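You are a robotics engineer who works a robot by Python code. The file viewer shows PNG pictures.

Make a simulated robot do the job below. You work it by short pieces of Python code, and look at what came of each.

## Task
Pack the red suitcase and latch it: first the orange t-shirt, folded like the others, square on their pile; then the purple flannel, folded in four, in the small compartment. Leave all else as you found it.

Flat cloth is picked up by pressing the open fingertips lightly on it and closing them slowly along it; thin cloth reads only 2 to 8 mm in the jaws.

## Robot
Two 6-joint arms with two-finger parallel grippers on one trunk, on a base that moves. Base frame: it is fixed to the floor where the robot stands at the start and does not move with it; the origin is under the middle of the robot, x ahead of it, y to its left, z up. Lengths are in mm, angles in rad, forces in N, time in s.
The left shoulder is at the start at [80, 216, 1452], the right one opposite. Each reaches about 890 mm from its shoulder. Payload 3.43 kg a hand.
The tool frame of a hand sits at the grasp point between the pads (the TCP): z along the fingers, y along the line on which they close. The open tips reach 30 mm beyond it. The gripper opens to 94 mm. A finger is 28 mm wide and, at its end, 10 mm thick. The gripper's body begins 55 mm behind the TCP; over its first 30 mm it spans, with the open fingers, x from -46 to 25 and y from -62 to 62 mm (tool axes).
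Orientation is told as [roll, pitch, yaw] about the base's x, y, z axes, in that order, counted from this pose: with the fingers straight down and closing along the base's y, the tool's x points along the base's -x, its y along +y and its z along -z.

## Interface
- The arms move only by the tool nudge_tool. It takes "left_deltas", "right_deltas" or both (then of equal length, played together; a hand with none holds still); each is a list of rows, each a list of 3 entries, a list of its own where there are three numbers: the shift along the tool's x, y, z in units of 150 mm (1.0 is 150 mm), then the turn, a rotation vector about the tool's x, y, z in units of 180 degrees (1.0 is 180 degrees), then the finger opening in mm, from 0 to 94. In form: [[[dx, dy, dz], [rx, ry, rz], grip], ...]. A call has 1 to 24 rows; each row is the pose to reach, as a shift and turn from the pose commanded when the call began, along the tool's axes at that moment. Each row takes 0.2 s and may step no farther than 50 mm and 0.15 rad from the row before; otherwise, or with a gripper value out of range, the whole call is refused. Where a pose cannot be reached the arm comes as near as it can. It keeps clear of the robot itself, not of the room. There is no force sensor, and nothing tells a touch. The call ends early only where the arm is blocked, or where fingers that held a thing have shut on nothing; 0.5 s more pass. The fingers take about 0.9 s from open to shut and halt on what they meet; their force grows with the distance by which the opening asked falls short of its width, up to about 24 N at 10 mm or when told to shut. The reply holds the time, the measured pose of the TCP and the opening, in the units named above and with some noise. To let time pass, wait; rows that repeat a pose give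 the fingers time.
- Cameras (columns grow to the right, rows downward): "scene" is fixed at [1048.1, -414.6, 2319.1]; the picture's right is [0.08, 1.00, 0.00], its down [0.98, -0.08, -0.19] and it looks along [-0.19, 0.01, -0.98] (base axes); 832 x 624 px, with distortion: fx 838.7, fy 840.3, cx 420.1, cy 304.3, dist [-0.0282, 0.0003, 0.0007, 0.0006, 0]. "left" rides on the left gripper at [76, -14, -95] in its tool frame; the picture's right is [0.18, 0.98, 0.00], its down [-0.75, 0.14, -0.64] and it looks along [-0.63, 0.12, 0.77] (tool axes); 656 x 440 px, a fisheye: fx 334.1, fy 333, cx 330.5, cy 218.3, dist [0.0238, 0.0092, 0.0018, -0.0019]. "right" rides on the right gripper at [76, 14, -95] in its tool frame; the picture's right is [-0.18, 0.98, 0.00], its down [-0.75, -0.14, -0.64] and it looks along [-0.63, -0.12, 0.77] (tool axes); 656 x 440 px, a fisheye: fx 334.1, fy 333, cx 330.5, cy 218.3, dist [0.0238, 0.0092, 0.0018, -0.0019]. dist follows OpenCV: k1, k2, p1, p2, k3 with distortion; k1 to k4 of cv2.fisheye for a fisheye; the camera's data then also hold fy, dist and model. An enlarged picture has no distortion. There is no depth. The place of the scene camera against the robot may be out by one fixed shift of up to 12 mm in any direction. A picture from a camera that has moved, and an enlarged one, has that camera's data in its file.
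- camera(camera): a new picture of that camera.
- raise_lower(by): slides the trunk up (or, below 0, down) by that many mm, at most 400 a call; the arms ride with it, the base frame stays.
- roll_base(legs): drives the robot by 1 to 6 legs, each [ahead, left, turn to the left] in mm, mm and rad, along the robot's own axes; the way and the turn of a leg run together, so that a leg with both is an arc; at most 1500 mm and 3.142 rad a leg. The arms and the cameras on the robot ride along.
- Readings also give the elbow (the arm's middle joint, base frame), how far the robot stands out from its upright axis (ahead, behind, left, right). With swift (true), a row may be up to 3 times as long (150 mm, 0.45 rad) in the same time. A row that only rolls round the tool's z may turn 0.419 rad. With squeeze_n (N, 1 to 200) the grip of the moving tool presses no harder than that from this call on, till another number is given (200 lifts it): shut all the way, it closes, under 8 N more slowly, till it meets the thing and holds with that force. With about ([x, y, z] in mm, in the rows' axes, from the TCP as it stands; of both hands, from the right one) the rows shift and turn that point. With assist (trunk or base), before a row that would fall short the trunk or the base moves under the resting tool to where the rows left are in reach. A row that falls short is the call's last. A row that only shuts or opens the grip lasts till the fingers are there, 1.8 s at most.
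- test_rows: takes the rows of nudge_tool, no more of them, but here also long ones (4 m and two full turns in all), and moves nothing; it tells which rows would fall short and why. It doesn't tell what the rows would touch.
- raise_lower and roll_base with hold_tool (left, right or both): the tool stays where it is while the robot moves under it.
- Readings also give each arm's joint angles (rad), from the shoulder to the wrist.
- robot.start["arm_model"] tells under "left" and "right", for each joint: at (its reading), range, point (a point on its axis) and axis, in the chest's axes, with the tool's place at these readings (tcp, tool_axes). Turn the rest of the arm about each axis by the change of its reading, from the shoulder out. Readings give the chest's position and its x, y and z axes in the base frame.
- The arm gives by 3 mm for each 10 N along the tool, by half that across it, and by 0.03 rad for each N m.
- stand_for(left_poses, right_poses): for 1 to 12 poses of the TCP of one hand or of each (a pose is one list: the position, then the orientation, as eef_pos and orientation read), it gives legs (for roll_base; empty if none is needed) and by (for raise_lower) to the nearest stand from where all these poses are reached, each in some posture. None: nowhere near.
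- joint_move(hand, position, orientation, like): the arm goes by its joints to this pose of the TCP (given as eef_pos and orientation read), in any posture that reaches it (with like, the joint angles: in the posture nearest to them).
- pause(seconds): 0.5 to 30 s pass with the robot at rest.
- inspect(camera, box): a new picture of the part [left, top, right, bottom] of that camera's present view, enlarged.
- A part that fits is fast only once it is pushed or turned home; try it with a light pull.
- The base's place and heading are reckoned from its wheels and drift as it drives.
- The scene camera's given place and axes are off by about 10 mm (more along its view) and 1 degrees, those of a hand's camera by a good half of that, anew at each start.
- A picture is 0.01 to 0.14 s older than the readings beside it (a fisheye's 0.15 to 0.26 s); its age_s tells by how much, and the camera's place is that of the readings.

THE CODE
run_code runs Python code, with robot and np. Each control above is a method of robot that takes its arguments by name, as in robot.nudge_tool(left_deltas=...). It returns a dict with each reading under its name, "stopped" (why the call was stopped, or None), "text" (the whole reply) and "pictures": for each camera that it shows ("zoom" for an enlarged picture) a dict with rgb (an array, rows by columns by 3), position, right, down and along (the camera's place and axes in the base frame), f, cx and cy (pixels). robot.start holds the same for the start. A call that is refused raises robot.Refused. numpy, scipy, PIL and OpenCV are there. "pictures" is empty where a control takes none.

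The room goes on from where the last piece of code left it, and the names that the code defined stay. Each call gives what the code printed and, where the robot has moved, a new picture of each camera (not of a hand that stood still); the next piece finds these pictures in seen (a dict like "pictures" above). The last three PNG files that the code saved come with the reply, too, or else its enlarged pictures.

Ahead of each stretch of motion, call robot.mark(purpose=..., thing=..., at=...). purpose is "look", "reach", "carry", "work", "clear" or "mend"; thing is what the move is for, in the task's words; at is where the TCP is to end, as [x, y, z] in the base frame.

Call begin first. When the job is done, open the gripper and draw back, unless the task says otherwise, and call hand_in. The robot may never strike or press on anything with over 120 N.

Request:
begin()

```text
The code runs in /workdir/runs/start0.
clock: 0.0
left_eef_pos: [530.4, 37.1, 1028.1]
left_orientation: [0.0, 0.0, 0.0]
left_gripper_width: 93.9
left_joint angles: [-0.377, 0.415, 0.0, 1.585, 0.0, -2.0, 0.377]
left_elbow: [248.0, 149.0, 1135.0]
right_eef_pos: [339.5, -311.4, 958.4]
right_orientation: [0.0, 0.0, 0.0]
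right_gripper_width: 93.9
right_joint angles: [0.354, -0.197, 0.0, 2.119, 0.0, -1.922, -0.353]
right_elbow: [48.0, -204.0, 1089.0]
trunk travel left (down, up): [-783.0, 57.0]
robot x, y, heading: [-2.7, -2.7, 0.002]
stands out: [580.0, 330.0, 310.0, 370.0]
chest position: [0.3, -0.1, 1451.5]
chest axes: [[1.0, 0.0, -0.0002], [0.0, 1.0, 0.0001], [0.0002, -0.0001, 1.0]]
at 0 s; pictures: scene, right, left
```

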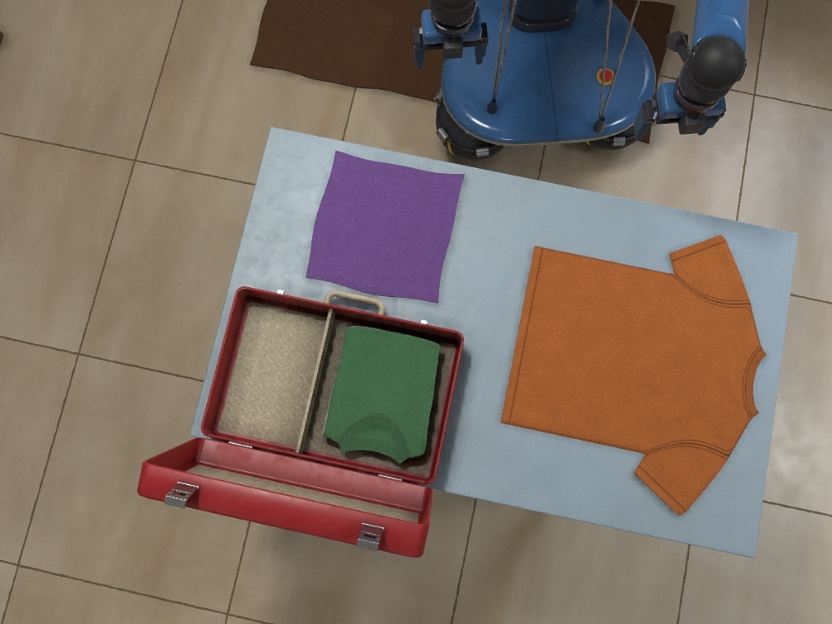

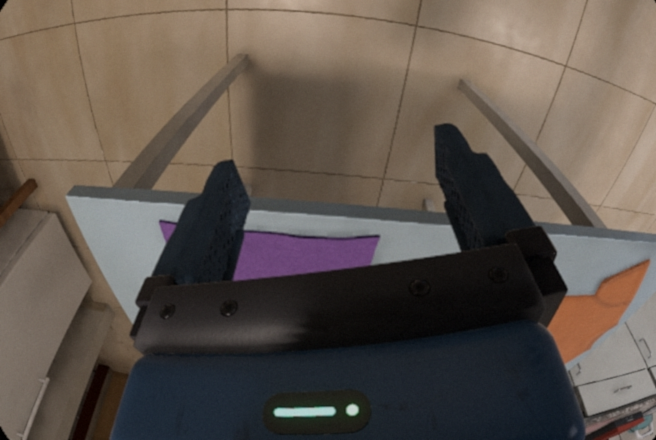

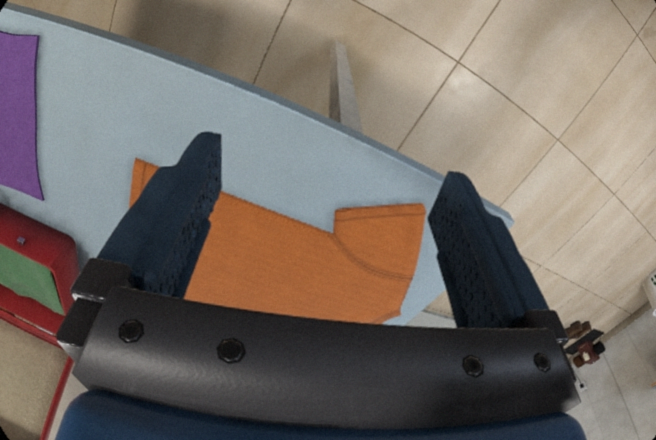

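```python
import json
from PIL import Image
s=robot.start
for k,v in s.items():
    if k=='pictures':
        for c,p in v.items():
            print(c,{a:(b if a!='rgb' else b.shape) for a,b in p.items()})
    else: print(k,v)
r=robot.inspect(camera='scene',box=[130,270,480,570])
z1=r['pictures']['zoom']; print({a:(b if a!='rgb' else b.shape) for a,b in z1.items()})
r=robot.inspect(camera='scene',box=[300,300,470,480])
z2=r['pictures']['zoom']
r=robot.inspect(camera='scene',box=[480,210,800,540])
z3=r['pictures']['zoom']
```

```text
stopped None
text clock: 0.0
left_eef_pos: [530.4, 37.1, 1028.1]
left_orientation: [0.0, 0.0, 0.0]
left_gripper_width: 93.9
left_joint angles: [-0.377, 0.415, 0.0, 1.585, 0.0, -2.0, 0.377]
left_elbow: [248.0, 149.0, 1135.0]
right_eef_pos: [339.5, -311.4, 958.4]
right_orientation: [0.0, 0.0, 0.0]
right_gripper_width: 93.9
right_joint angles: [0.354, -0.197, 0.0, 2.119, 0.0, -1.922, -0.353]
right_elbow: [48.0, -204.0, 1089.0]
trunk travel left (down, up): [-783.0, 57.0]
robot x, y, heading: [-2.7, -2.7, 0.002]
stands out: [580.0, 330.0, 310.0, 370.0]
chest position: [0.3, -0.1, 1451.5]
chest axes: [[1.0, 0.0, -0.0002], [0.0, 1.0, 0.0001], [0.0002, -0.0001, 1.0]]
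clock 0.0
left_eef_pos [530.4, 37.1, 1028.1]
left_orientation [0.0, 0.0, 0.0]
left_gripper_width 93.9
left_joint angles [-0.377, 0.415, 0.0, 1.585, 0.0, -2.0, 0.377]
left_elbow [248.0, 149.0, 1135.0]
right_eef_pos [339.5, -311.4, 958.4]
right_orientation [0.0, 0.0, 0.0]
right_gripper_width 93.9
right_joint angles [0.354, -0.197, 0.0, 2.119, 0.0, -1.922, -0.353]
right_elbow [48.0, -204.0, 1089.0]
trunk travel left (down, up) [-783.0, 57.0]
robot x, y, heading [-2.7, -2.7, 0.002]
stands out [580.0, 330.0, 310.0, 370.0]
chest position [0.3, -0.1, 1451.5]
chest axes [[1.0, 0.0, -0.0002], [0.0, 1.0, 0.0001], [0.0002, -0.0001, 1.0]]
scene {'position': array([1048.1, -414.6, 2319.1]), 'right': array([0.0784, 0.9969, 0.    ]), 'down': array([ 0.9784, -0.077 , -0.1919]), 'along': array([-0.1913,  0.015 , -0.9814]), 'f': 838.7, 'cx': 420.1, 'cy': 304.3, 'fy': 840.3, 'dist': array([-0.0282,  0.0003,  0.0007,  0.0006,  0.    ]), 'model': 'radial', 'age_s': 0.027, 'rgb': (624, 832, 3)}
right {'position': array([ 263.1, -298.2, 1053.8]), 'right': array([0.1833, 0.9831, 0.0012]), 'down': array([ 0.7533, -0.1412,  0.6424]), 'along': array([ 0.6317, -0.1169, -0.7664]), 'f': 334.1, 'cx': 330.5, 'cy': 218.3, 'fy': 333.0, 'dist': array([ 0.0238,  0.0092,  0.0018, -0.0019]), 'model': 'fisheye', 'age_s': 0.218, 'rgb': (440, 656, 3)}
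left {'position': array([ 453.5,   22.4, 1123.3]), 'right': array([-1.850e-01,  9.827e-01,  9.000e-04]), 'down': array([0.7538, 0.1413, 0.6418]), 'along': array([ 0.6306,  0.1195, -0.7669]), 'f': 334.1, 'cx': 330.5, 'cy': 218.3, 'fy': 333.0, 'dist': array([ 0.0238,  0.0092,  0.0018, -0.0019]), 'model': 'fisheye', 'age_s': 0.202, 'rgb': (440, 656, 3)}
arm_model {'left': {'at': [-0.37734, 0.41556, 0.0, 1.58389, 0.00035, -1.9998, 0.37734], 'range': [[-1.8675, 1.8675], [-1.15192, 2.16421], [0.0, 0.0], [0.03491, 2.56563], [-2.86234, 2.86234], [-2.00713, 2.00713], [-3.00197, 3.00197]], 'point': [[79.7, 215.7, 102.1], [79.7, 215.7, 0.2], [120.6, 199.5, -99.3], [247.3, 149.3, -316.4], [347.5, 109.6, -307.8], [530.1, 37.2, -218.0], [530.1, 37.2, -288.0]], 'axis': [[-0.0002, 0.0001, 1.0], [-0.3684, -0.9297, 0.0], [0.0, 0.0, 0.0], [-0.3684, -0.9297, 0.0], [-0.8455, 0.335, -0.4158], [-0.3685, -0.9296, 0.0003], [0.0003, 0.0002, 1.0]], 'slides': [False, False, False, False, False, False, False], 'tcp': [530.0, 37.2, -423.0], 'tool_axes': [[-1.0, 0.0, 0.0003], [0.0, 1.0, -0.0002], [-0.0003, -0.0002, -1.0]]}, 'right': {'at': [0.3536, -0.1967, 0.0, 2.11918, 0.00017, -1.92213, -0.35325], 'range': [[-1.8675, 1.8675], [-1.15192, 2.16421], [0.0, 0.0], [0.03491, 2.56563], [-2.86234, 2.86234], [-2.00713, 2.00713], [-3.00197, 3.00197]], 'point': [[79.7, -215.6, 102.1], [79.7, -215.6, 0.2], [59.8, -208.2, -106.4], [47.4, -203.6, -362.5], [148.9, -241.1, -362.2], [339.0, -311.3, -287.7], [339.1, -311.3, -357.7]], 'axis': [[0.0002, -0.0001, -1.0], [-0.3463, -0.9381, 0.0], [0.0, 0.0, 0.0], [-0.3463, -0.9381, 0.0], [0.8806, -0.325, 0.3447], [-0.3462, -0.9382, -0.0002], [0.0007, -0.0001, -1.0]], 'slides': [False, False, False, False, False, False, False], 'tcp': [339.2, -311.3, -492.7], 'tool_axes':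 [[-1.0, 0.0002, -0.0007], [0.0002, 1.0, -0.0001], [0.0007, -0.0001, -1.0]]}}
{'position': array([1048.1, -414.6, 2319.1]), 'right': array([0.0784, 0.9969, 0.    ]), 'down': array([ 0.9784, -0.077 , -0.1919]), 'along': array([-0.1913,  0.015 , -0.9814]), 'f': 1746.8, 'cx': 657.6, 'cy': 71.6, 'age_s': 0.027, 'rgb': (627, 832, 3)}
at 0 s; pictures: 002_zoom.png, 003_zoom.png, 004_zoom.png
```

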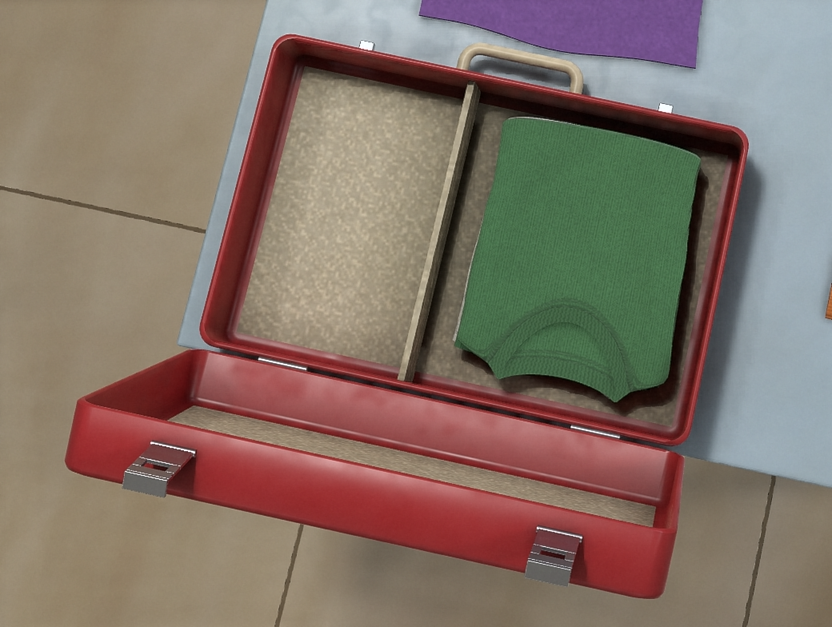

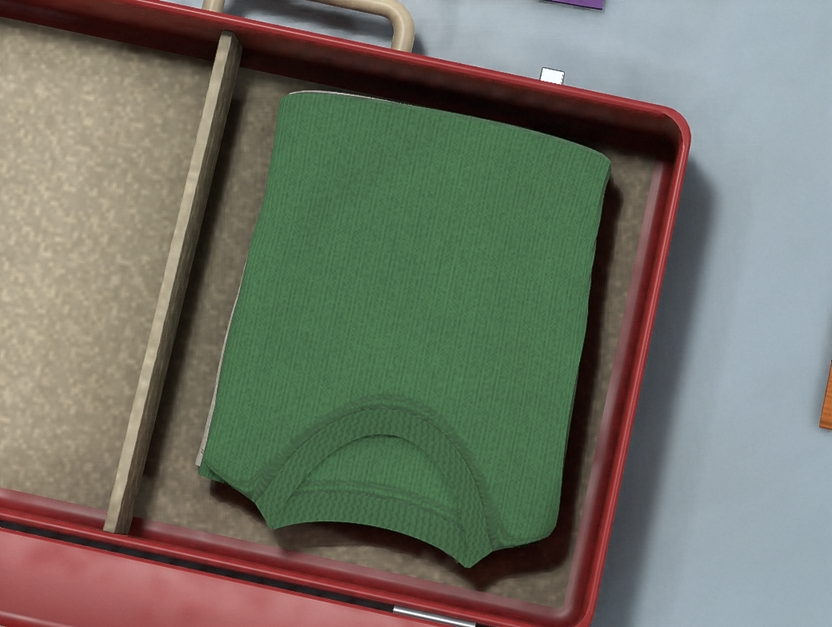

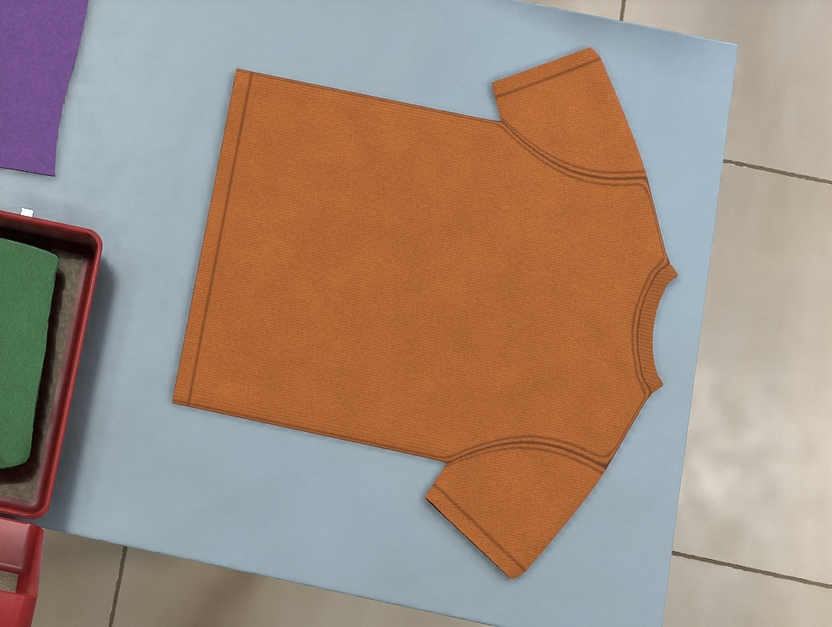

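```python
import cv2
def ray(p,uv):
    uv=np.array(uv,float).reshape(-1,1,2)
    fy=p.get('fy',p['f'])
    K=np.array([[p['f'],0,p['cx']],[0,fy,p['cy']],[0,0,1.]])
    if p.get('model')=='fisheye':
        n=cv2.fisheye.undistortPoints(uv,K,np.array(p['dist'],float)).reshape(-1,2)
    elif p.get('dist') is not None:
        n=cv2.undistortPoints(uv,K,np.array(p['dist'],float)).reshape(-1,2)
    else:
        n=((uv.reshape(-1,2)-[p['cx'],p['cy']])/[p['f'],fy])
    d=n[:,:1]*p['right']+n[:,1:]*p['down']+p['along']
    return d/np.linalg.norm(d,axis=1,keepdims=True)
def onz(p,uv,z):
    d=ray(p,uv); o=np.array(p['position'])
    t=(z-o[2])/d[:,2]
    return o+d*t[:,None]
def proj(p,X):
    X=np.array(X,float).reshape(-1,3)-p['position']
    c=np.stack([X@p['right'],X@p['down'],X@p['along']],1)
    fy=p.get('fy',p['f'])
    K=np.array([[p['f'],0,p['cx']],[0,fy,p['cy']],[0,0,1.]])
    if p.get('model')=='fisheye':
        rr=np.hypot(c[:,0],c[:,1]); th=np.arctan2(rr,c[:,2]); k=p['dist']
        td=th*(1+k[0]*th**2+k[1]*th**4+k[2]*th**6+k[3]*th**8)
        return np.stack([p['f']*td*c[:,0]/np.maximum(rr,1e-9)+p['cx'],fy*td*c[:,1]/np.maximum(rr,1e-9)+p['cy']],1)
    dist=np.array(p['dist'],float) if p.get('dist') is not None else np.zeros(5)
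    return cv2.projectPoints(c.reshape(-1,1,3),np.zeros(3),np.zeros(3),K,dist)[0].reshape(-1,2)
def tri(obs):
    A=np.zeros((3,3));b=np.zeros(3);L=[]
    for p,uv in obs:
        d=ray(p,uv)[0];o=np.array(p['position']);M=np.eye(3)-np.outer(d,d);A+=M;b+=M@o;L.append((o,M))
    X=np.linalg.solve(A,b)
    return X,[float(np.linalg.norm(M@(X-o))) for o,M in L]
np.set_printoptions(precision=1,suppress=True)
P0=s['pictures']
for c in ['left','right','scene']:
    im=Image.fromarray(P0[c]['rgb']); im.resize((im.width*2,im.height*2),Image.LANCZOS).save(f'{c}_x2.png')
```

```text
at 0 s; pictures: left_x2.png, right_x2.png, scene_x2.png
```

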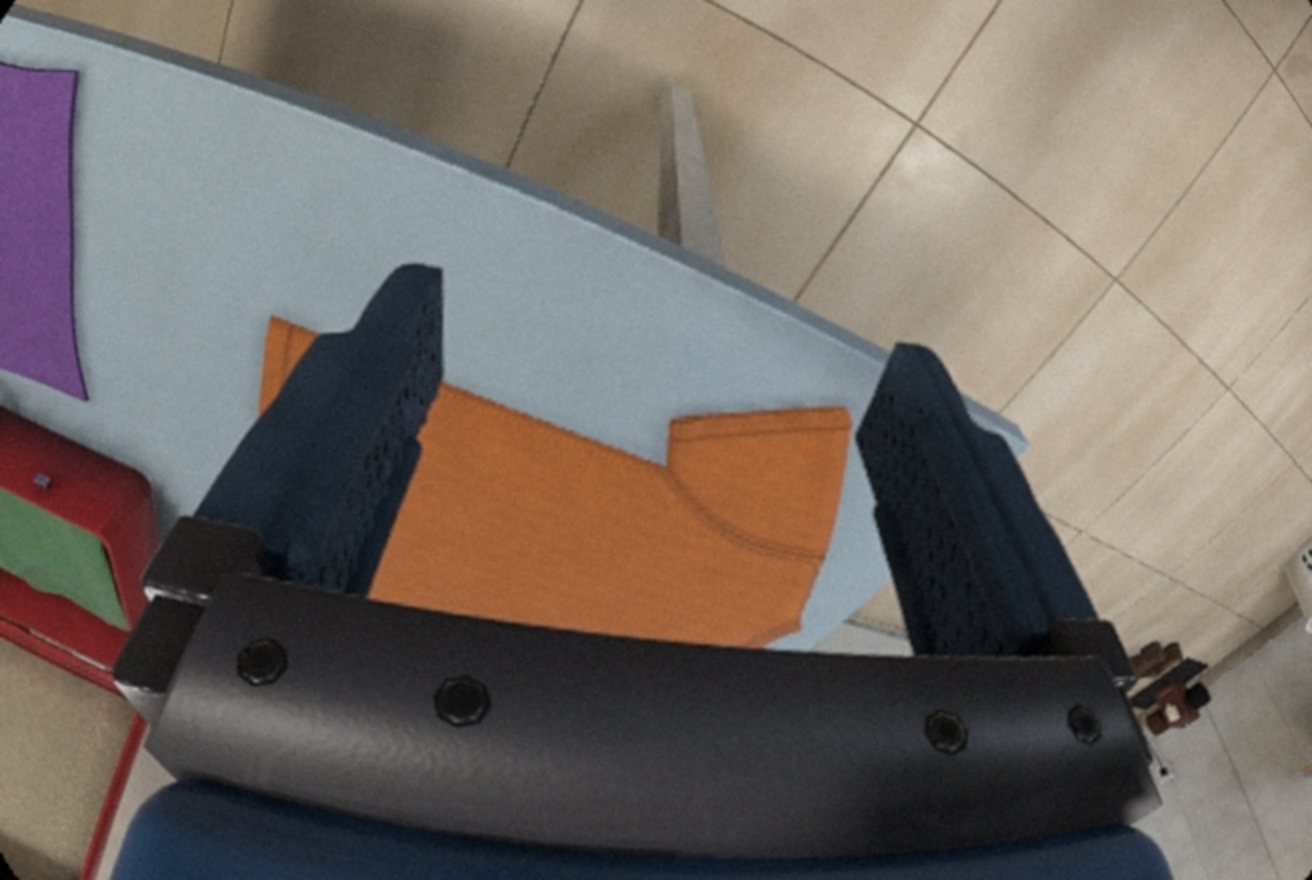

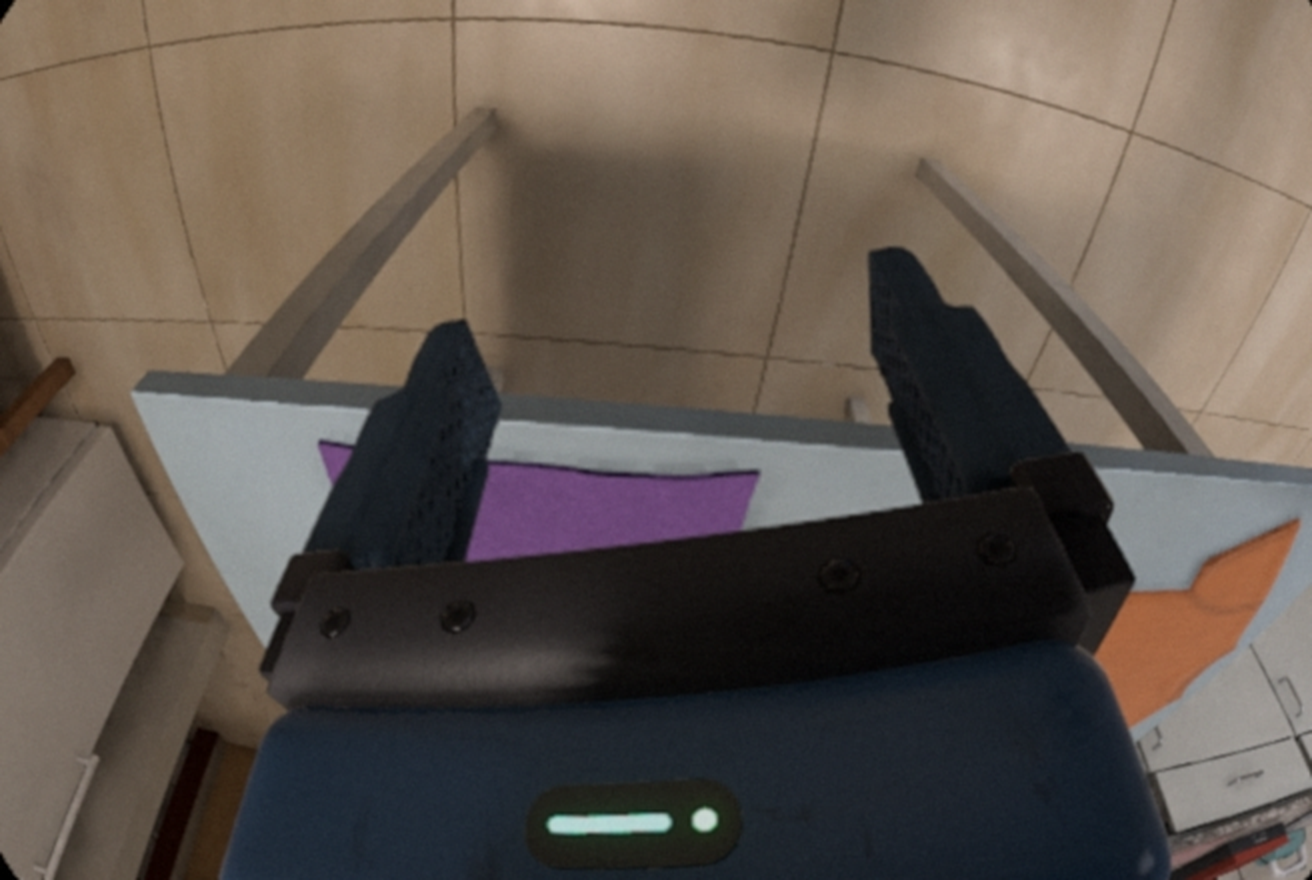

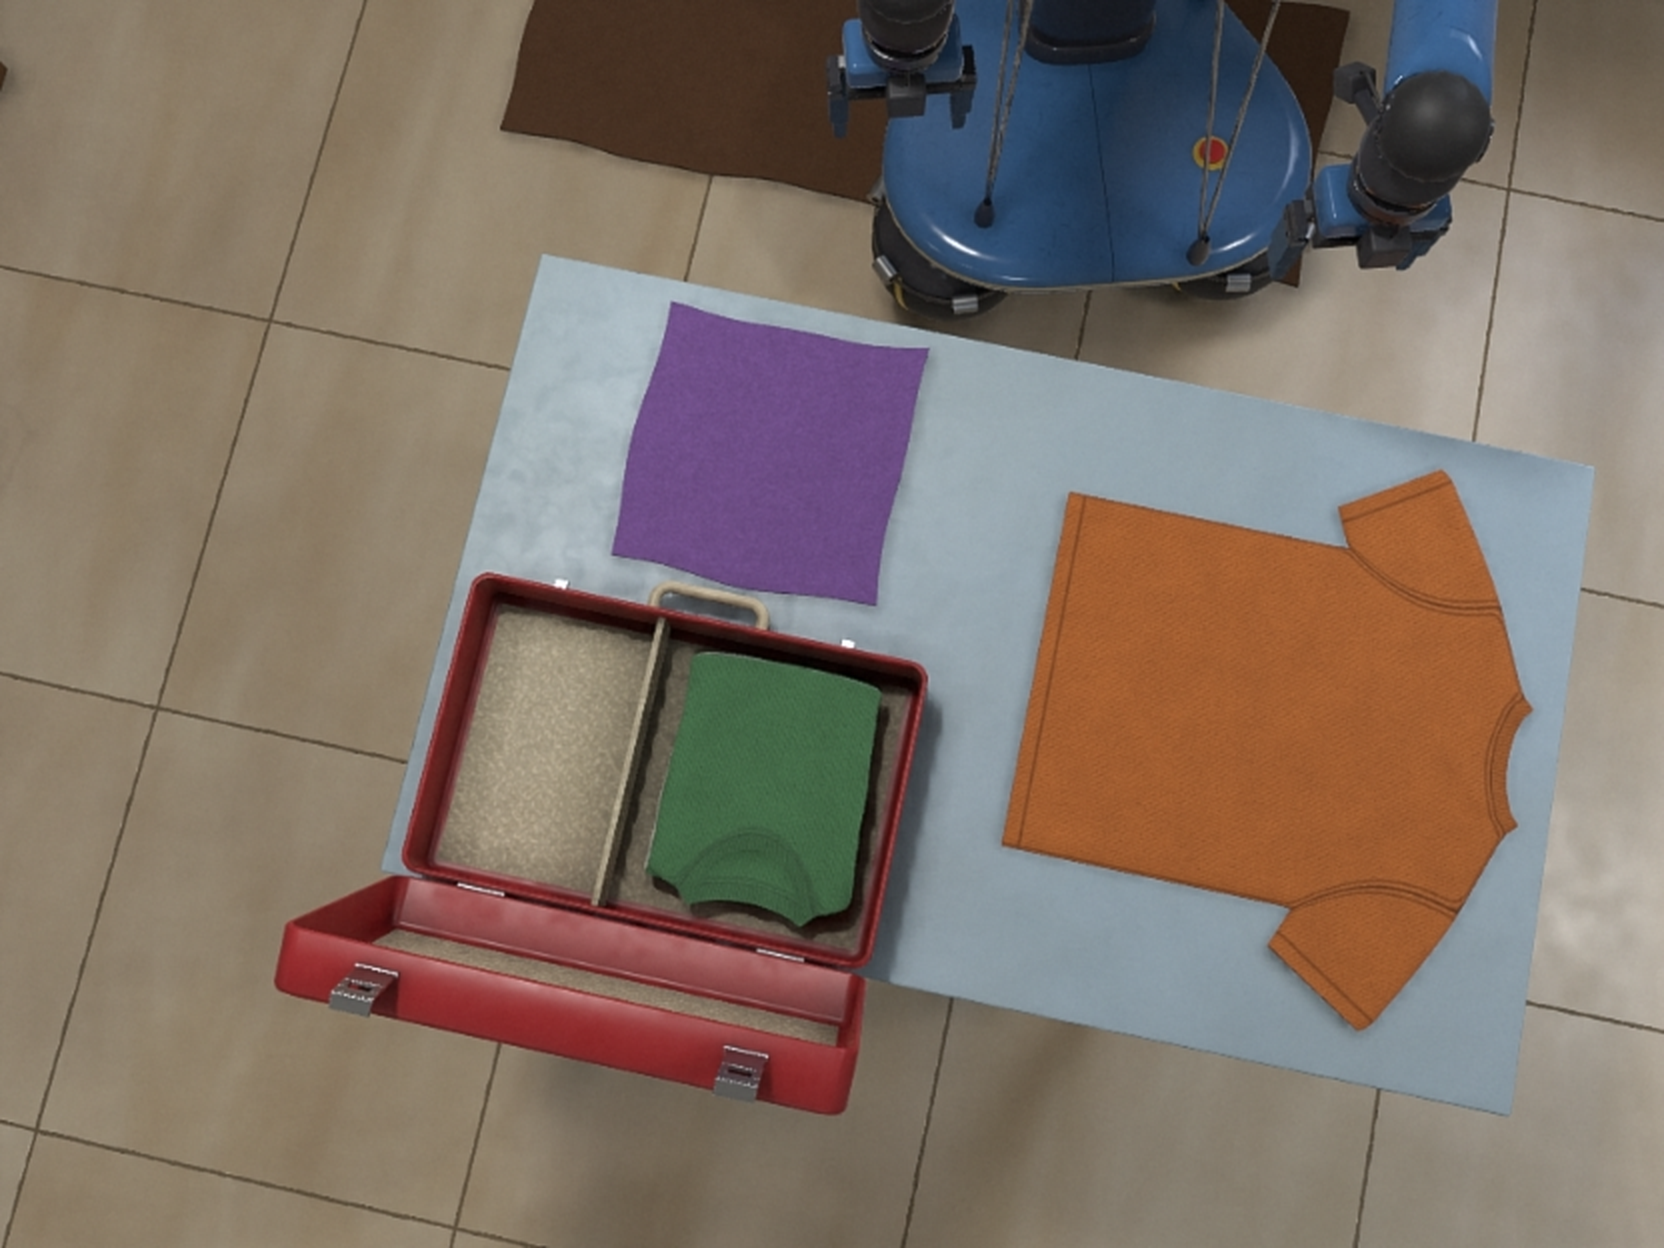

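```python
def h(u): return [(u[0]+.5)/2-.5,(u[1]+.5)/2-.5]
C={'tabNR':dict(scene=(542,254),right=(133,391)),
'flNR':dict(scene=(671,302),right=(318,441)),
'flNL':dict(scene=(929,348),right=(759,471),left=(78,71)),
'flFL':dict(scene=(877,605),left=(87,400)),
'hemN':dict(scene=(1070,492),left=(272,316)),
'slvIn':dict(scene=(1339,508),left=(671,421),right=(1203,563)),
'slvOut':dict(scene=(1444,470),left=(847,407),right=(1298,519)),
'pit':dict(scene=(1350,548),left=(667,467),right=(1190,590)),
'tabNL':dict(scene=(1593,467),left=(1023,450)),
'catchL':dict(scene=(848,644),left=(42,481)),
}
for k,o in C.items():
    X,e=tri([(P0[c],h(u)) for c,u in o.items()])
    print(k,X,np.round(e,1))
    if 'left' in o and 'right' in o:
        X,e=tri([(P0[c],h(u)) for c,u in o.items() if c!='scene']); print('    hands',X,np.round(e,1))
```

```text
tabNR [ 383.3 -649.   790.3] [6.5 6.5]
flNR [ 441.8 -527.4  796.5] [3.7 3.7]
flNL [ 509.1 -290.6  803. ] [3.  5.5 6.5]
    hands [ 511.7 -293.6  799.2] [5.4 5.4]
flFL [ 753.3 -357.9  811.3] [0.4 0.4]
hemN [ 660.6 -170.7  811.7] [0.1 0.1]
slvIn [696.8  77.  798.2] [6.1 8.  7.7]
    hands [708.8  80.5 787.9] [5.6 5.6]
slvOut [669.1 181.4 796.6] [7.5 6.  7.8]
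    hands [684.2 191.2 782.3] [1.8 1.8]
pit [735.5  81.8 798.1] [6.2 7.6 7.9]
    hands [749.   85.5 787.4] [5.3 5.3]
tabNL [675.6 318.5 811.6] [2.5 2.5]
catchL [ 796.1 -388.2  862.8] [0.3 0.3]
at 0 s; pictures: none, as the robot has not moved
```

```python
def zoom(cam,box,name=None):
    p=robot.inspect(camera=cam,box=[int(b) for b in box])['pictures']['zoom']
    if name: Image.fromarray(p['rgb']).save(name)
    return p
za=zoom('scene',[400,0,760,180],'a.png')
zb=zoom('scene',[335,500,415,570],'b.png')
zc=zoom('left',[0,190,110,380],'c.png')
print({a:(b if a!='rgb' else b.shape) for a,b in zc.items()})
S=P0['scene']
pts={'tabNR':(542,254),'tabNL':(1593,467),'tabFL':(1509,1114),'tabFR':(382,868),'hemN':(1070,492),'hemF':(1002,843),'pitN':(1350,548),'pitF':(1290,907),'slvNi':(1339,508),'slvNo':(1444,470),'slvFi':(1268,945),'slvFo':(1363,1030),'shN':(1502,608),'shF':(1456,912),'colN':(1532,710),'colF':(1517,826),
'flNR':(671,302),'flNL':(929,348),'flFL':(877,605),'flFR':(612,554)}
W={k:onz(S,h(v),797)[0] for k,v in pts.items()}
ev=W['tabNL']-W['tabNR'];ev/=np.linalg.norm(ev);eu=np.array([ev[1],-ev[0],0]);print(np.arctan2(eu[1],eu[0]))
for k,v in W.items(): print(k,v,np.array([(v-W['tabNR'])@eu,(v-W['tabNR'])@ev]))
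```

```text
{'position': array([ 453.5,   22.4, 1123.3]), 'right': array([-0.2,  1. ,  0. ]), 'down': array([0.8, 0.1, 0.6]), 'along': array([ 0.6,  0.1, -0.8]), 'f': 719.1, 'cx': 1181.3, 'cy': 88.5, 'age_s': 0.202, 'rgb': (656, 656, 3)}
-0.2878612517407183
tabNR [ 380.5 -652.   797. ] [0. 0.]
tabNL [670.7 328.3 797. ] [  -0.  1022.3]
tabFL [1246.8  158.3  797. ] [ 600.7 1023. ]
tabFR [ 955.2 -821.6  797. ] [599.2   0.5]
hemN [ 656.9 -168.2  797. ] [127.7 542.4]
hemF [ 976.3 -263.4  797. ] [461.  541.8]
pitN [730.7  87.1 797. ] [126.1 808.1]
pitF [1053.4  -11.5  797. ] [463.4 805.2]
slvNi [691.8  82.  797. ] [ 90.1 792.2]
slvNo [662.8 186.3 797. ] [ 32.8 884. ]
slvFi [1084.9  -35.4  797. ] [500.4 791.2]
slvFo [1165.    39.5  797. ] [555.9 885.7]
shN [798.3 220.7 797. ] [152.9 955.4]
shF [1069.8  136.9  797. ] [437.1 952.1]
colN [894.8 233.7 797. ] [241.8 995.3]
colF [998.4 203.5 797. ] [349.6 995.8]
flNR [ 439.5 -530.3  797. ] [ 22.1 133.4]
flNL [ 505.3 -287.5  797. ] [ 16.2 385. ]
flFL [ 750.2 -357.6  797. ] [270.9 387.3]
flFR [ 682.7 -599.6  797. ] [274.9 136.1]
at 0 s; pictures: a.png, b.png, c.png
```

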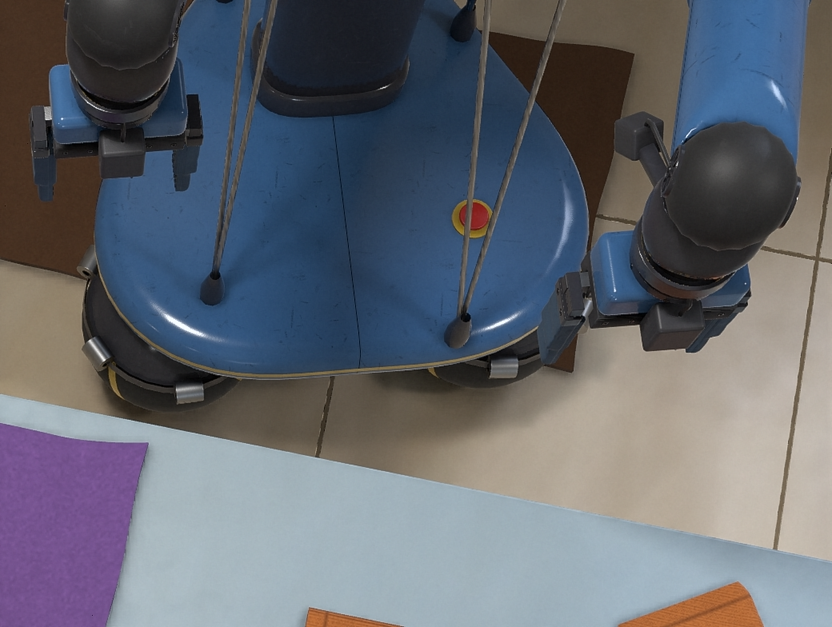

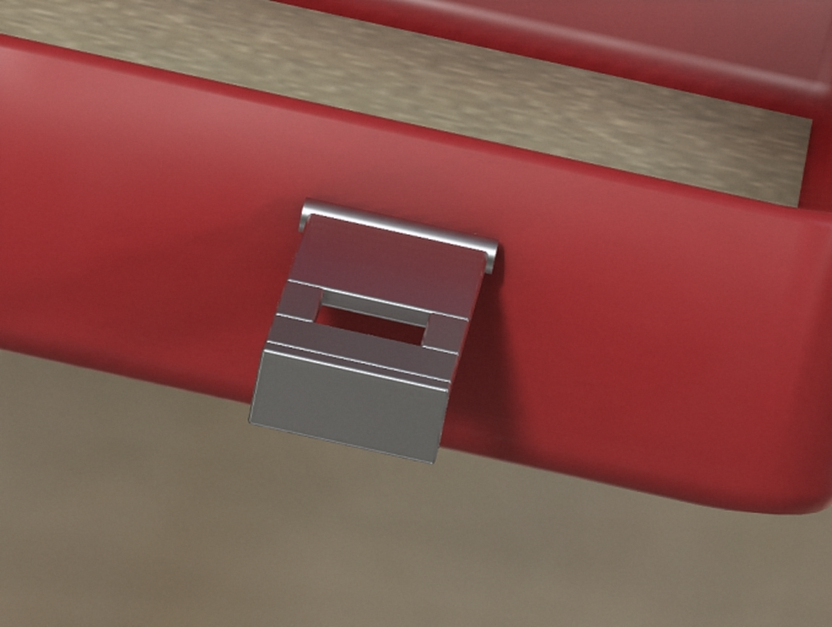

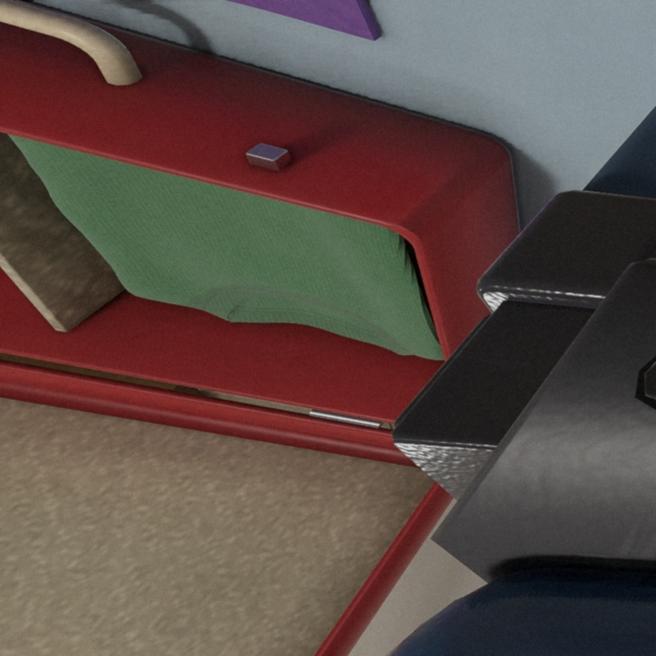

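```python
for k,o in {'pileFR':[(zc,(128,291)),(z2,(200,472))],'collR':[(zc,(230,322)),(z2,(275,528))],'collL':[(zc,(400,354)),(z2,(470,567))],'divFar':[(zc,(62,330)),(z2,(118,531))],'catch':[(zc,(267,151)),(z2,(552,76))],'hingeL_r':[(zc,(310,412)),(z2,(394,609))],'hingeL_l':[(zc,(379,424)),(z2,(475,625))],'rimNL':[(zc,(410,228)),(z2,(682,112))]}.items():
    X,e=tri(o);print(k,X,np.round(e,1),np.array([(X-W['tabNR'])@eu,(X-W['tabNR'])@ev]))
zd=zoom('scene',[410,15,500,80],'a.png')
ze=zoom('scene',[630,80,740,150],'b.png')
zf=zoom('left',[60,110,260,260],'c.png')
```

```text
pileFR [ 978.3 -579.1  846.8] [1.1 1.1] [552.6 239.6]
collR [1010.  -542.4  845. ] [0.8 0.8] [572.5 283.8]
collL [1036.  -447.8  844.7] [0. 0.] [570.6 381.9]
divFar [1005.1 -618.5  863.2] [0.3 0.3] [589.4 209.4]
catch [ 795.8 -388.1  861.6] [0.2 0.2] [323.4 370.9]
hingeL_r [1053.6 -484.6  882.3] [0.4 0.4] [597.9 351.6]
hingeL_l [1064.2 -446.2  882.5] [0.5 0.5] [597.1 391.4]
rimNL [ 823.3 -323.9  878.7] [1.7 1.7] [331.5 440.3]
at 0 s; pictures: a.png, b.png, c.png
```

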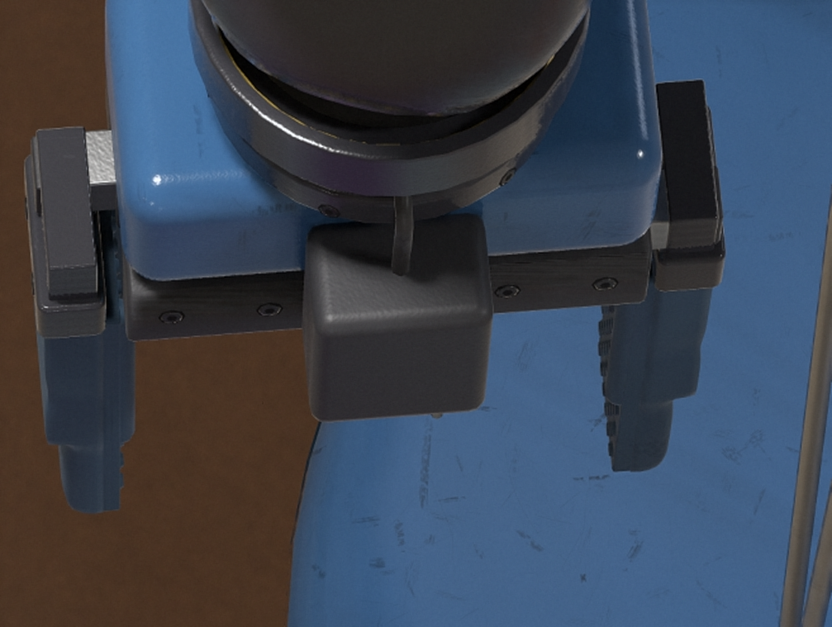

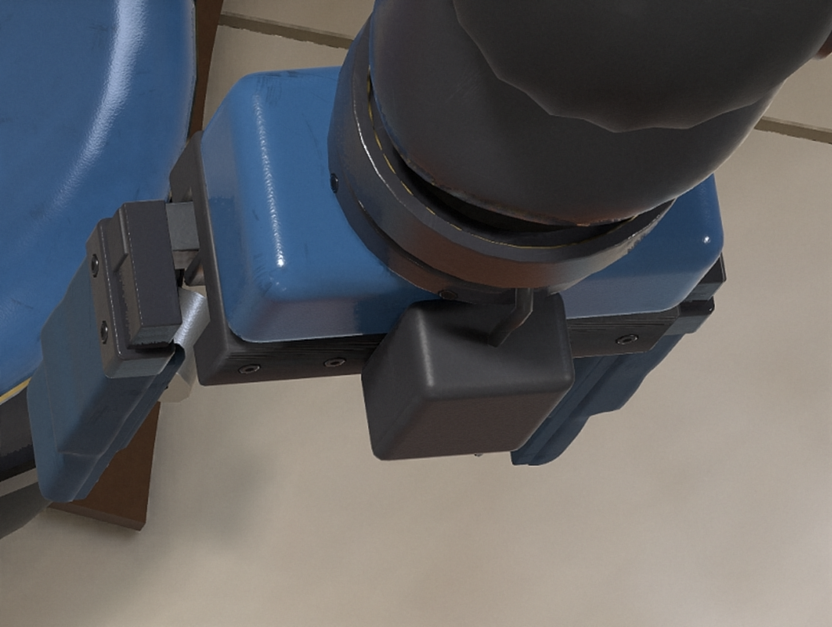

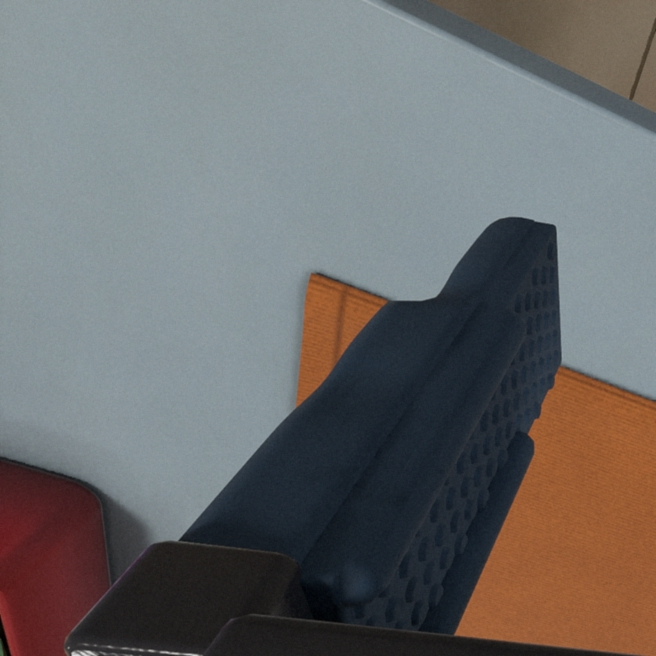

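```python
from scipy.spatial.transform import Rotation as Rot
from scipy.optimize import least_squares
R0=np.diag([-1.,1,-1])
def Rof(o): return Rot.from_euler('xyz',o).as_matrix()@R0
def rpy(R): return Rot.from_matrix(R@R0.T).as_euler('xyz')
for hnd in ['left','right']:
    R=Rof(s[hnd+'_orientation']);p=np.array(s[hnd+'_eef_pos'])
    for y in (-47,47):
        for x in (14,-14):
            X=p+R@[x,y,30]
            print(hnd,x,y,(proj(P0[hnd],X)[0]+.5)*2-.5, proj(zd if hnd=='right' else ze,X)[0])
za=zoom('left',[170,100,270,220],'a.png')
zb=zoom('left',[400,140,500,250],'b.png')
zg=zoom('right',[400,100,500,210],'c.png')
```

```text
left 14 -47 [452.7 257.6] [ 42.1 403.1]
left -14 -47 [451.4 366.5] [ 58.1 520.8]
left 14 47 [880.4 329. ] [458.3 372.2]
left -14 47 [839.2 424.5] [475.8 489.6]
right 14 -47 [446.2 324.9] [ 90.9 399.7]
right -14 -47 [487. 421.] [102.2 532.7]
right 14 47 [875.1 253.8] [571.5 364.7]
right -14 47 [875.8 363. ] [584.5 497.4]
at 0 s; pictures: a.png, b.png, c.png
```

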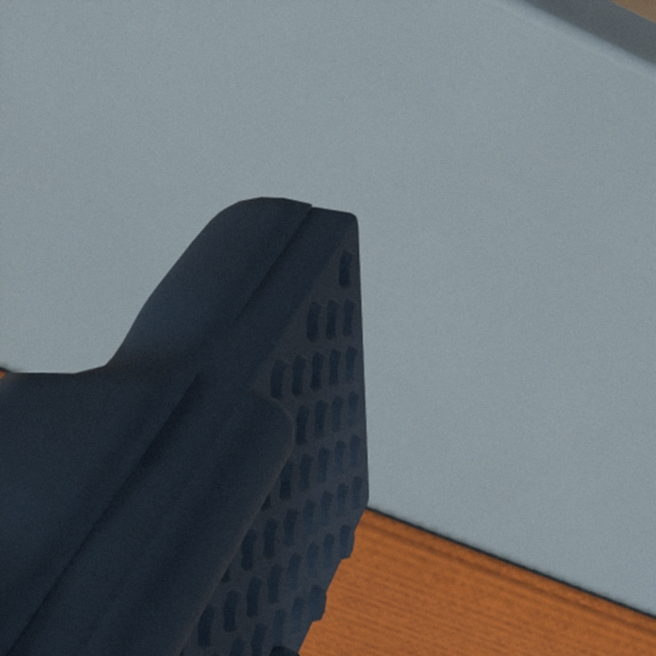

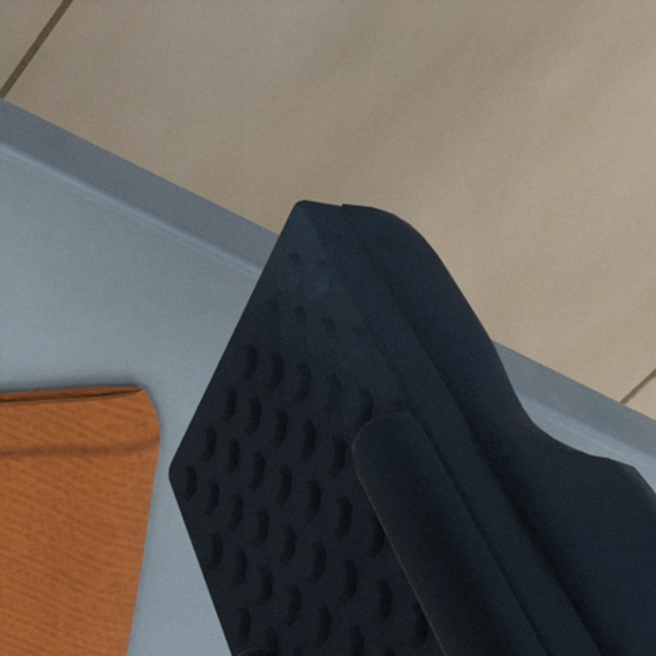

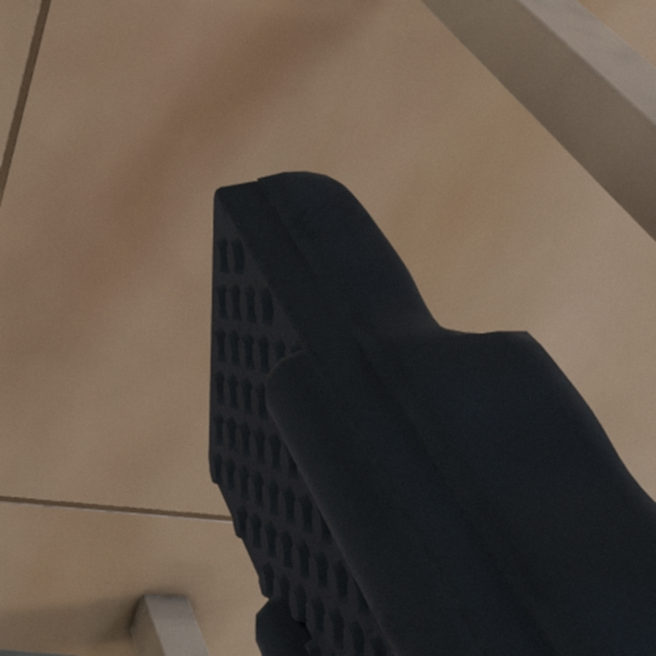

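```python
def corr(p,x,Rtool=None):
    # x: 6 numbers (shift mm, rotvec rad) in the camera's own axes (right,down,along)
    A=np.stack([p['right'],p['down'],p['along']],1).astype(float)
    U,_,Vt=np.linalg.svd(A);A=U@Vt
    q=dict(p);q['position']=np.array(p['position'])+A@x[:3]
    B=A@Rot.from_rotvec(x[3:]).as_matrix()
    q['right'],q['down'],q['along']=B.T
    return q
floor={'scene':[(270,321),(157,707),(38,1131),(457,1226),(1509,190)],'left':[(917,124),(1117,279),(1275,68),(1228,387)],'right':[(149,46),(454,18),(835,52),(1131,131),(209,322),(463,331),(769,357)]}
for c,l in floor.items():
    for u in l:
        X=onz(P0[c],h(u),0)[0];print(c,u,X,np.array([X@eu,X@ev]))
```

```text
scene (270, 321) [  102.3 -1179.1     0. ] [  432.9 -1101.5]
scene (157, 707) [  659.7 -1344.6     0. ] [ 1014.3 -1102. ]
scene (38, 1131) [ 1220.3 -1507.7     0. ] [ 1598.1 -1099.3]
scene (457, 1226) [1382.  -949.6    0. ] [1594.8 -518.1]
scene (1509, 190) [ 40.3 663.5   0. ] [-149.7  647.7]
left (917, 124) [606.2 498.    0. ] [439.9 649.6]
left (1117, 279) [ 768.9 1064.4    0. ] [ 435.1 1238.9]
left (1275, 68) [ 205. 1222.    0.] [-150.3 1229.9]
left (1228, 387) [ 934.  1627.4    0. ] [ 433.5 1825.6]
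right (149, 46) [  106.4 -1162.      0. ] [  431.9 -1084. ]
right (454, 18) [ 266.7 -613.7    0. ] [ 430.  -512.8]
right (835, 52) [429.6 -60.8   0. ] [429.2  63.7]
right (1131, 131) [587.8 487.3   0. ] [425.3 634.2]
right (209, 322) [  652.1 -1323.      0. ] [ 1000.9 -1083.4]
right (463, 331) [ 807.4 -776.7    0. ] [ 994.7 -515.5]
right (769, 357) [ 974.2 -222.8    0. ] [997.3  63. ]
at 0 s; pictures: none, as the robot has not moved
```

```python
obs=[] # (cam, pic, uv, name, sigma_px)
for k,o in C.items():
    if k in('catchL','tabNL'): continue
    for c,u in o.items(): obs.append((c,P0[c],h(u),k,0.6))
for k,o in {'pileFR':[(zc,(128,291)),(z2,(200,472))],'collR':[(zc,(230,322)),(z2,(275,528))],'divFar':[(zc,(62,330)),(z2,(118,531))],'catch':[(zc,(267,151)),(z2,(552,76))],'hingeL_r':[(zc,(310,412)),(z2,(394,609))],'hingeL_l':[(zc,(379,424)),(z2,(475,625))]}.items():
    obs.append(('left',o[0][0],o[0][1],k,2.5));obs.append(('scene',o[1][0],o[1][1],k,3))
fixed=[]
def toolpt(st,hnd,v): return np.array(st[hnd+'_eef_pos'])+Rof(st[hnd+'_orientation'])@np.array(v,float)
for c,l in {'left':[(441,268),(442,381),(897,343),(858,428)],'right':[(466,320),(501,403),(868,253),(871,352)]}.items():
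    for u,v in zip(l,[(14,-47,30),(-14,-47,30),(14,47,30),(-14,47,30)]): fixed.append((c,P0[c],h(u),c,s,v,0.9))
for pic,hnd,u,v in [(zd,'right',(119,510),(-14,-47,30)),(zd,'right',(613,470),(-14,47,30)),(ze,'left',(73,501),(-14,-47,30)),(ze,'left',(513,464),(-14,47,30))]:
    fixed.append(('scene',pic,u,hnd,s,v,6))
fl=[]
for c,l in floor.items():
    for u in l:
        X=onz(P0[c],h(u),0)[0];fl.append((c,P0[c],h(u),round((X@eu-432)/582),round((X@ev-65)/582)))
flat={'tabNR':0,'flNR':3,'flNL':3,'flFL':3,'hemN':4,'slvIn':4,'slvOut':4,'pit':4}
cams=['scene','left','right']
def BA(obs,fixed,fl,flat,verbose=True):
    names=sorted({o[3] for o in obs})
    X0=[tri([(o[1],o[2]) for o in obs if o[3]==n])[0] for n in names]
    x0=np.concatenate([np.zeros(18),[797,432,65,-0.288,582,0,0,0],np.ravel(X0)])
    def f(x):
        cx={c:x[6*i:6*i+6] for i,c in enumerate(cams)};zt,gu,gv,ga,gp,dw,dy,dz=x[18:26];Xs=dict(zip(names,x[26:].reshape(-1,3)))
        r=[]
        for c,p,u,n,sg in obs: r+=list((proj(corr(p,cx[c]),Xs[n])[0]-u)/sg)
        for c,p,u,hnd,st,v,sg in fixed:
            vv=np.array(v,float)+[np.sign(v[0])*dw,np.sign(v[1])*dy,dz]
            r+=list((proj(corr(p,cx[c]),toolpt(st,hnd,vv))[0]-u)/sg)
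        a=np.array([np.cos(ga),np.sin(ga),0]);b=np.array([-a[1],a[0],0])
        for c,p,u,i,j in fl: r+=list((proj(corr(p,cx[c]),a*(gu+i*gp)+b*(gv+j*gp))[0]-u)/0.7)
        for n,t in flat.items(): r.append((Xs[n][2]-zt-t)/1.0)
        r+=list(cx['scene']/[10,10,15,.015,.015,.015])
        for c in cams[1:]: r+=list(cx[c]/[5,5,8,.01,.01,.01])
        r+=[dw/1.,dy/.7,dz/.7]
        return np.array(r)
    sol=least_squares(f,x0,x_scale=np.r_[np.tile([1,1,1,.002,.002,.002],3),1,1,1,.002,1,1,1,1,np.ones(3*len(names))],loss='soft_l1')
    cov=np.linalg.inv(sol.jac.T@sol.jac);sd=np.sqrt(np.diag(cov));x=sol.x
    if verbose:
        for i,c in enumerate(cams): print(c,x[6*i:6*i+3],np.degrees(x[6*i+3:6*i+6]).round(2).tolist(),sd[6*i:6*i+3])
        print('table',x[18].round(1),sd[18].round(1),x[19:26].round(3).tolist(),'rms',np.sqrt(np.mean(sol.fun**2)),'max',np.abs(sol.fun).max())
    return {c:x[6*i:6*i+6] for i,c in enumerate(cams)},x[18],dict(zip(names,x[26:].reshape(-1,3))),sol
CX,ZT,XS,sol=BA(obs,fixed,fl,flat)
for k,v in XS.items(): print(k,v)
print(sol.fun)
```

```text
scene [-4.3  2.4  9.4] [0.03, -0.02, 0.15] [3.4 4.6 4. ]
left [-0.2 -2.2  6.1] [0.48, -0.29, 0.21] [0.4 0.8 1.3]
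right [ -0.6   2.5 -12.9] [-0.56, -0.37, 0.07] [0.4 0.8 1.4]
table 798.6 1.3 [434.713, 59.787, -0.29, 580.475, -0.562, 1.147, -0.008] rms 0.7474586404384714 max 4.947571311027224
catch [ 795.3 -393.1  852.7]
collR [1008.7 -548.1  835. ]
divFar [1003.5 -624.3  854.2]
flFL [ 752.8 -362.8  801.7]
flNL [ 511.8 -292.9  801.6]
flNR [ 444.3 -533.5  801.8]
hemN [ 660.7 -174.6  802.2]
hingeL_l [1063.4 -451.8  872.1]
hingeL_r [1052.7 -490.3  872.1]
pileFR [ 976.8 -585.   838.1]
pit [734.3  76.9 802.6]
slvIn [696.2  72.4 802.9]
slvOut [667.7 174.6 802.4]
tabNR [ 384.1 -653.4  798.1]
[ 0.8  0.3 -0.7  0.2 -0.2  0.1  0.1 -0.1  0.1  1.5  0.2 -0.2 -0.5 -0.4
  0.1  0.2 -0.  -0.2  0.5 -0.1 -0.4  0.1  0.1  0.   0.6 -0.7 -1.3  0.8
 -0.8  0.1  0.1  0.5  0.6 -0.5 -0.3 -0.3  0.4  0.4 -0.6 -0.2  0.7  0.7
 -0.9 -0.8 -0.2 -0.2  0.2  0.2  0.4  0.4 -0.5 -0.5  0.1  0.1 -0.1 -0.1
 -0.2 -0.1  0.2  0.1 -0.2 -0.2  0.2  0.1  0.3  0.3  0.  -2.2  0.2 -0.4
 -1.4  4.9 -0.1  0.   0.1  1.4  0.4  0.  -0.3 -1.4 -0.6 -0.3 -0.1  0.1
  1.5 -0.4  0.   0.2  0.3 -0.4  0.6  0.3 -0.5 -0.6 -0.1  1.3 -0.2 -1.4
 -0.1 -0.7 -0.7 -0.2 -0.3  0.5  0.2  0.2 -0.1 -0.2  0.1 -0.2 -1.1 -0.8
  0.6  0.6  1.5 -0.3  2.5  1.6 -0.6  0.3 -0.4  0.2  0.1  0.2 -0.4  0.3
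 -0.1  0.1 -0.4  0.2  0.6  0.  -0.   0.2 -0.  -0.4  0.8  0.8 -0.5  0.4
 -0.1  0.5 -1.6 -1.  -0.7  0.1 -0.6  1.6 -0. ]
at 0 s; pictures: none, as the robot has not moved
```

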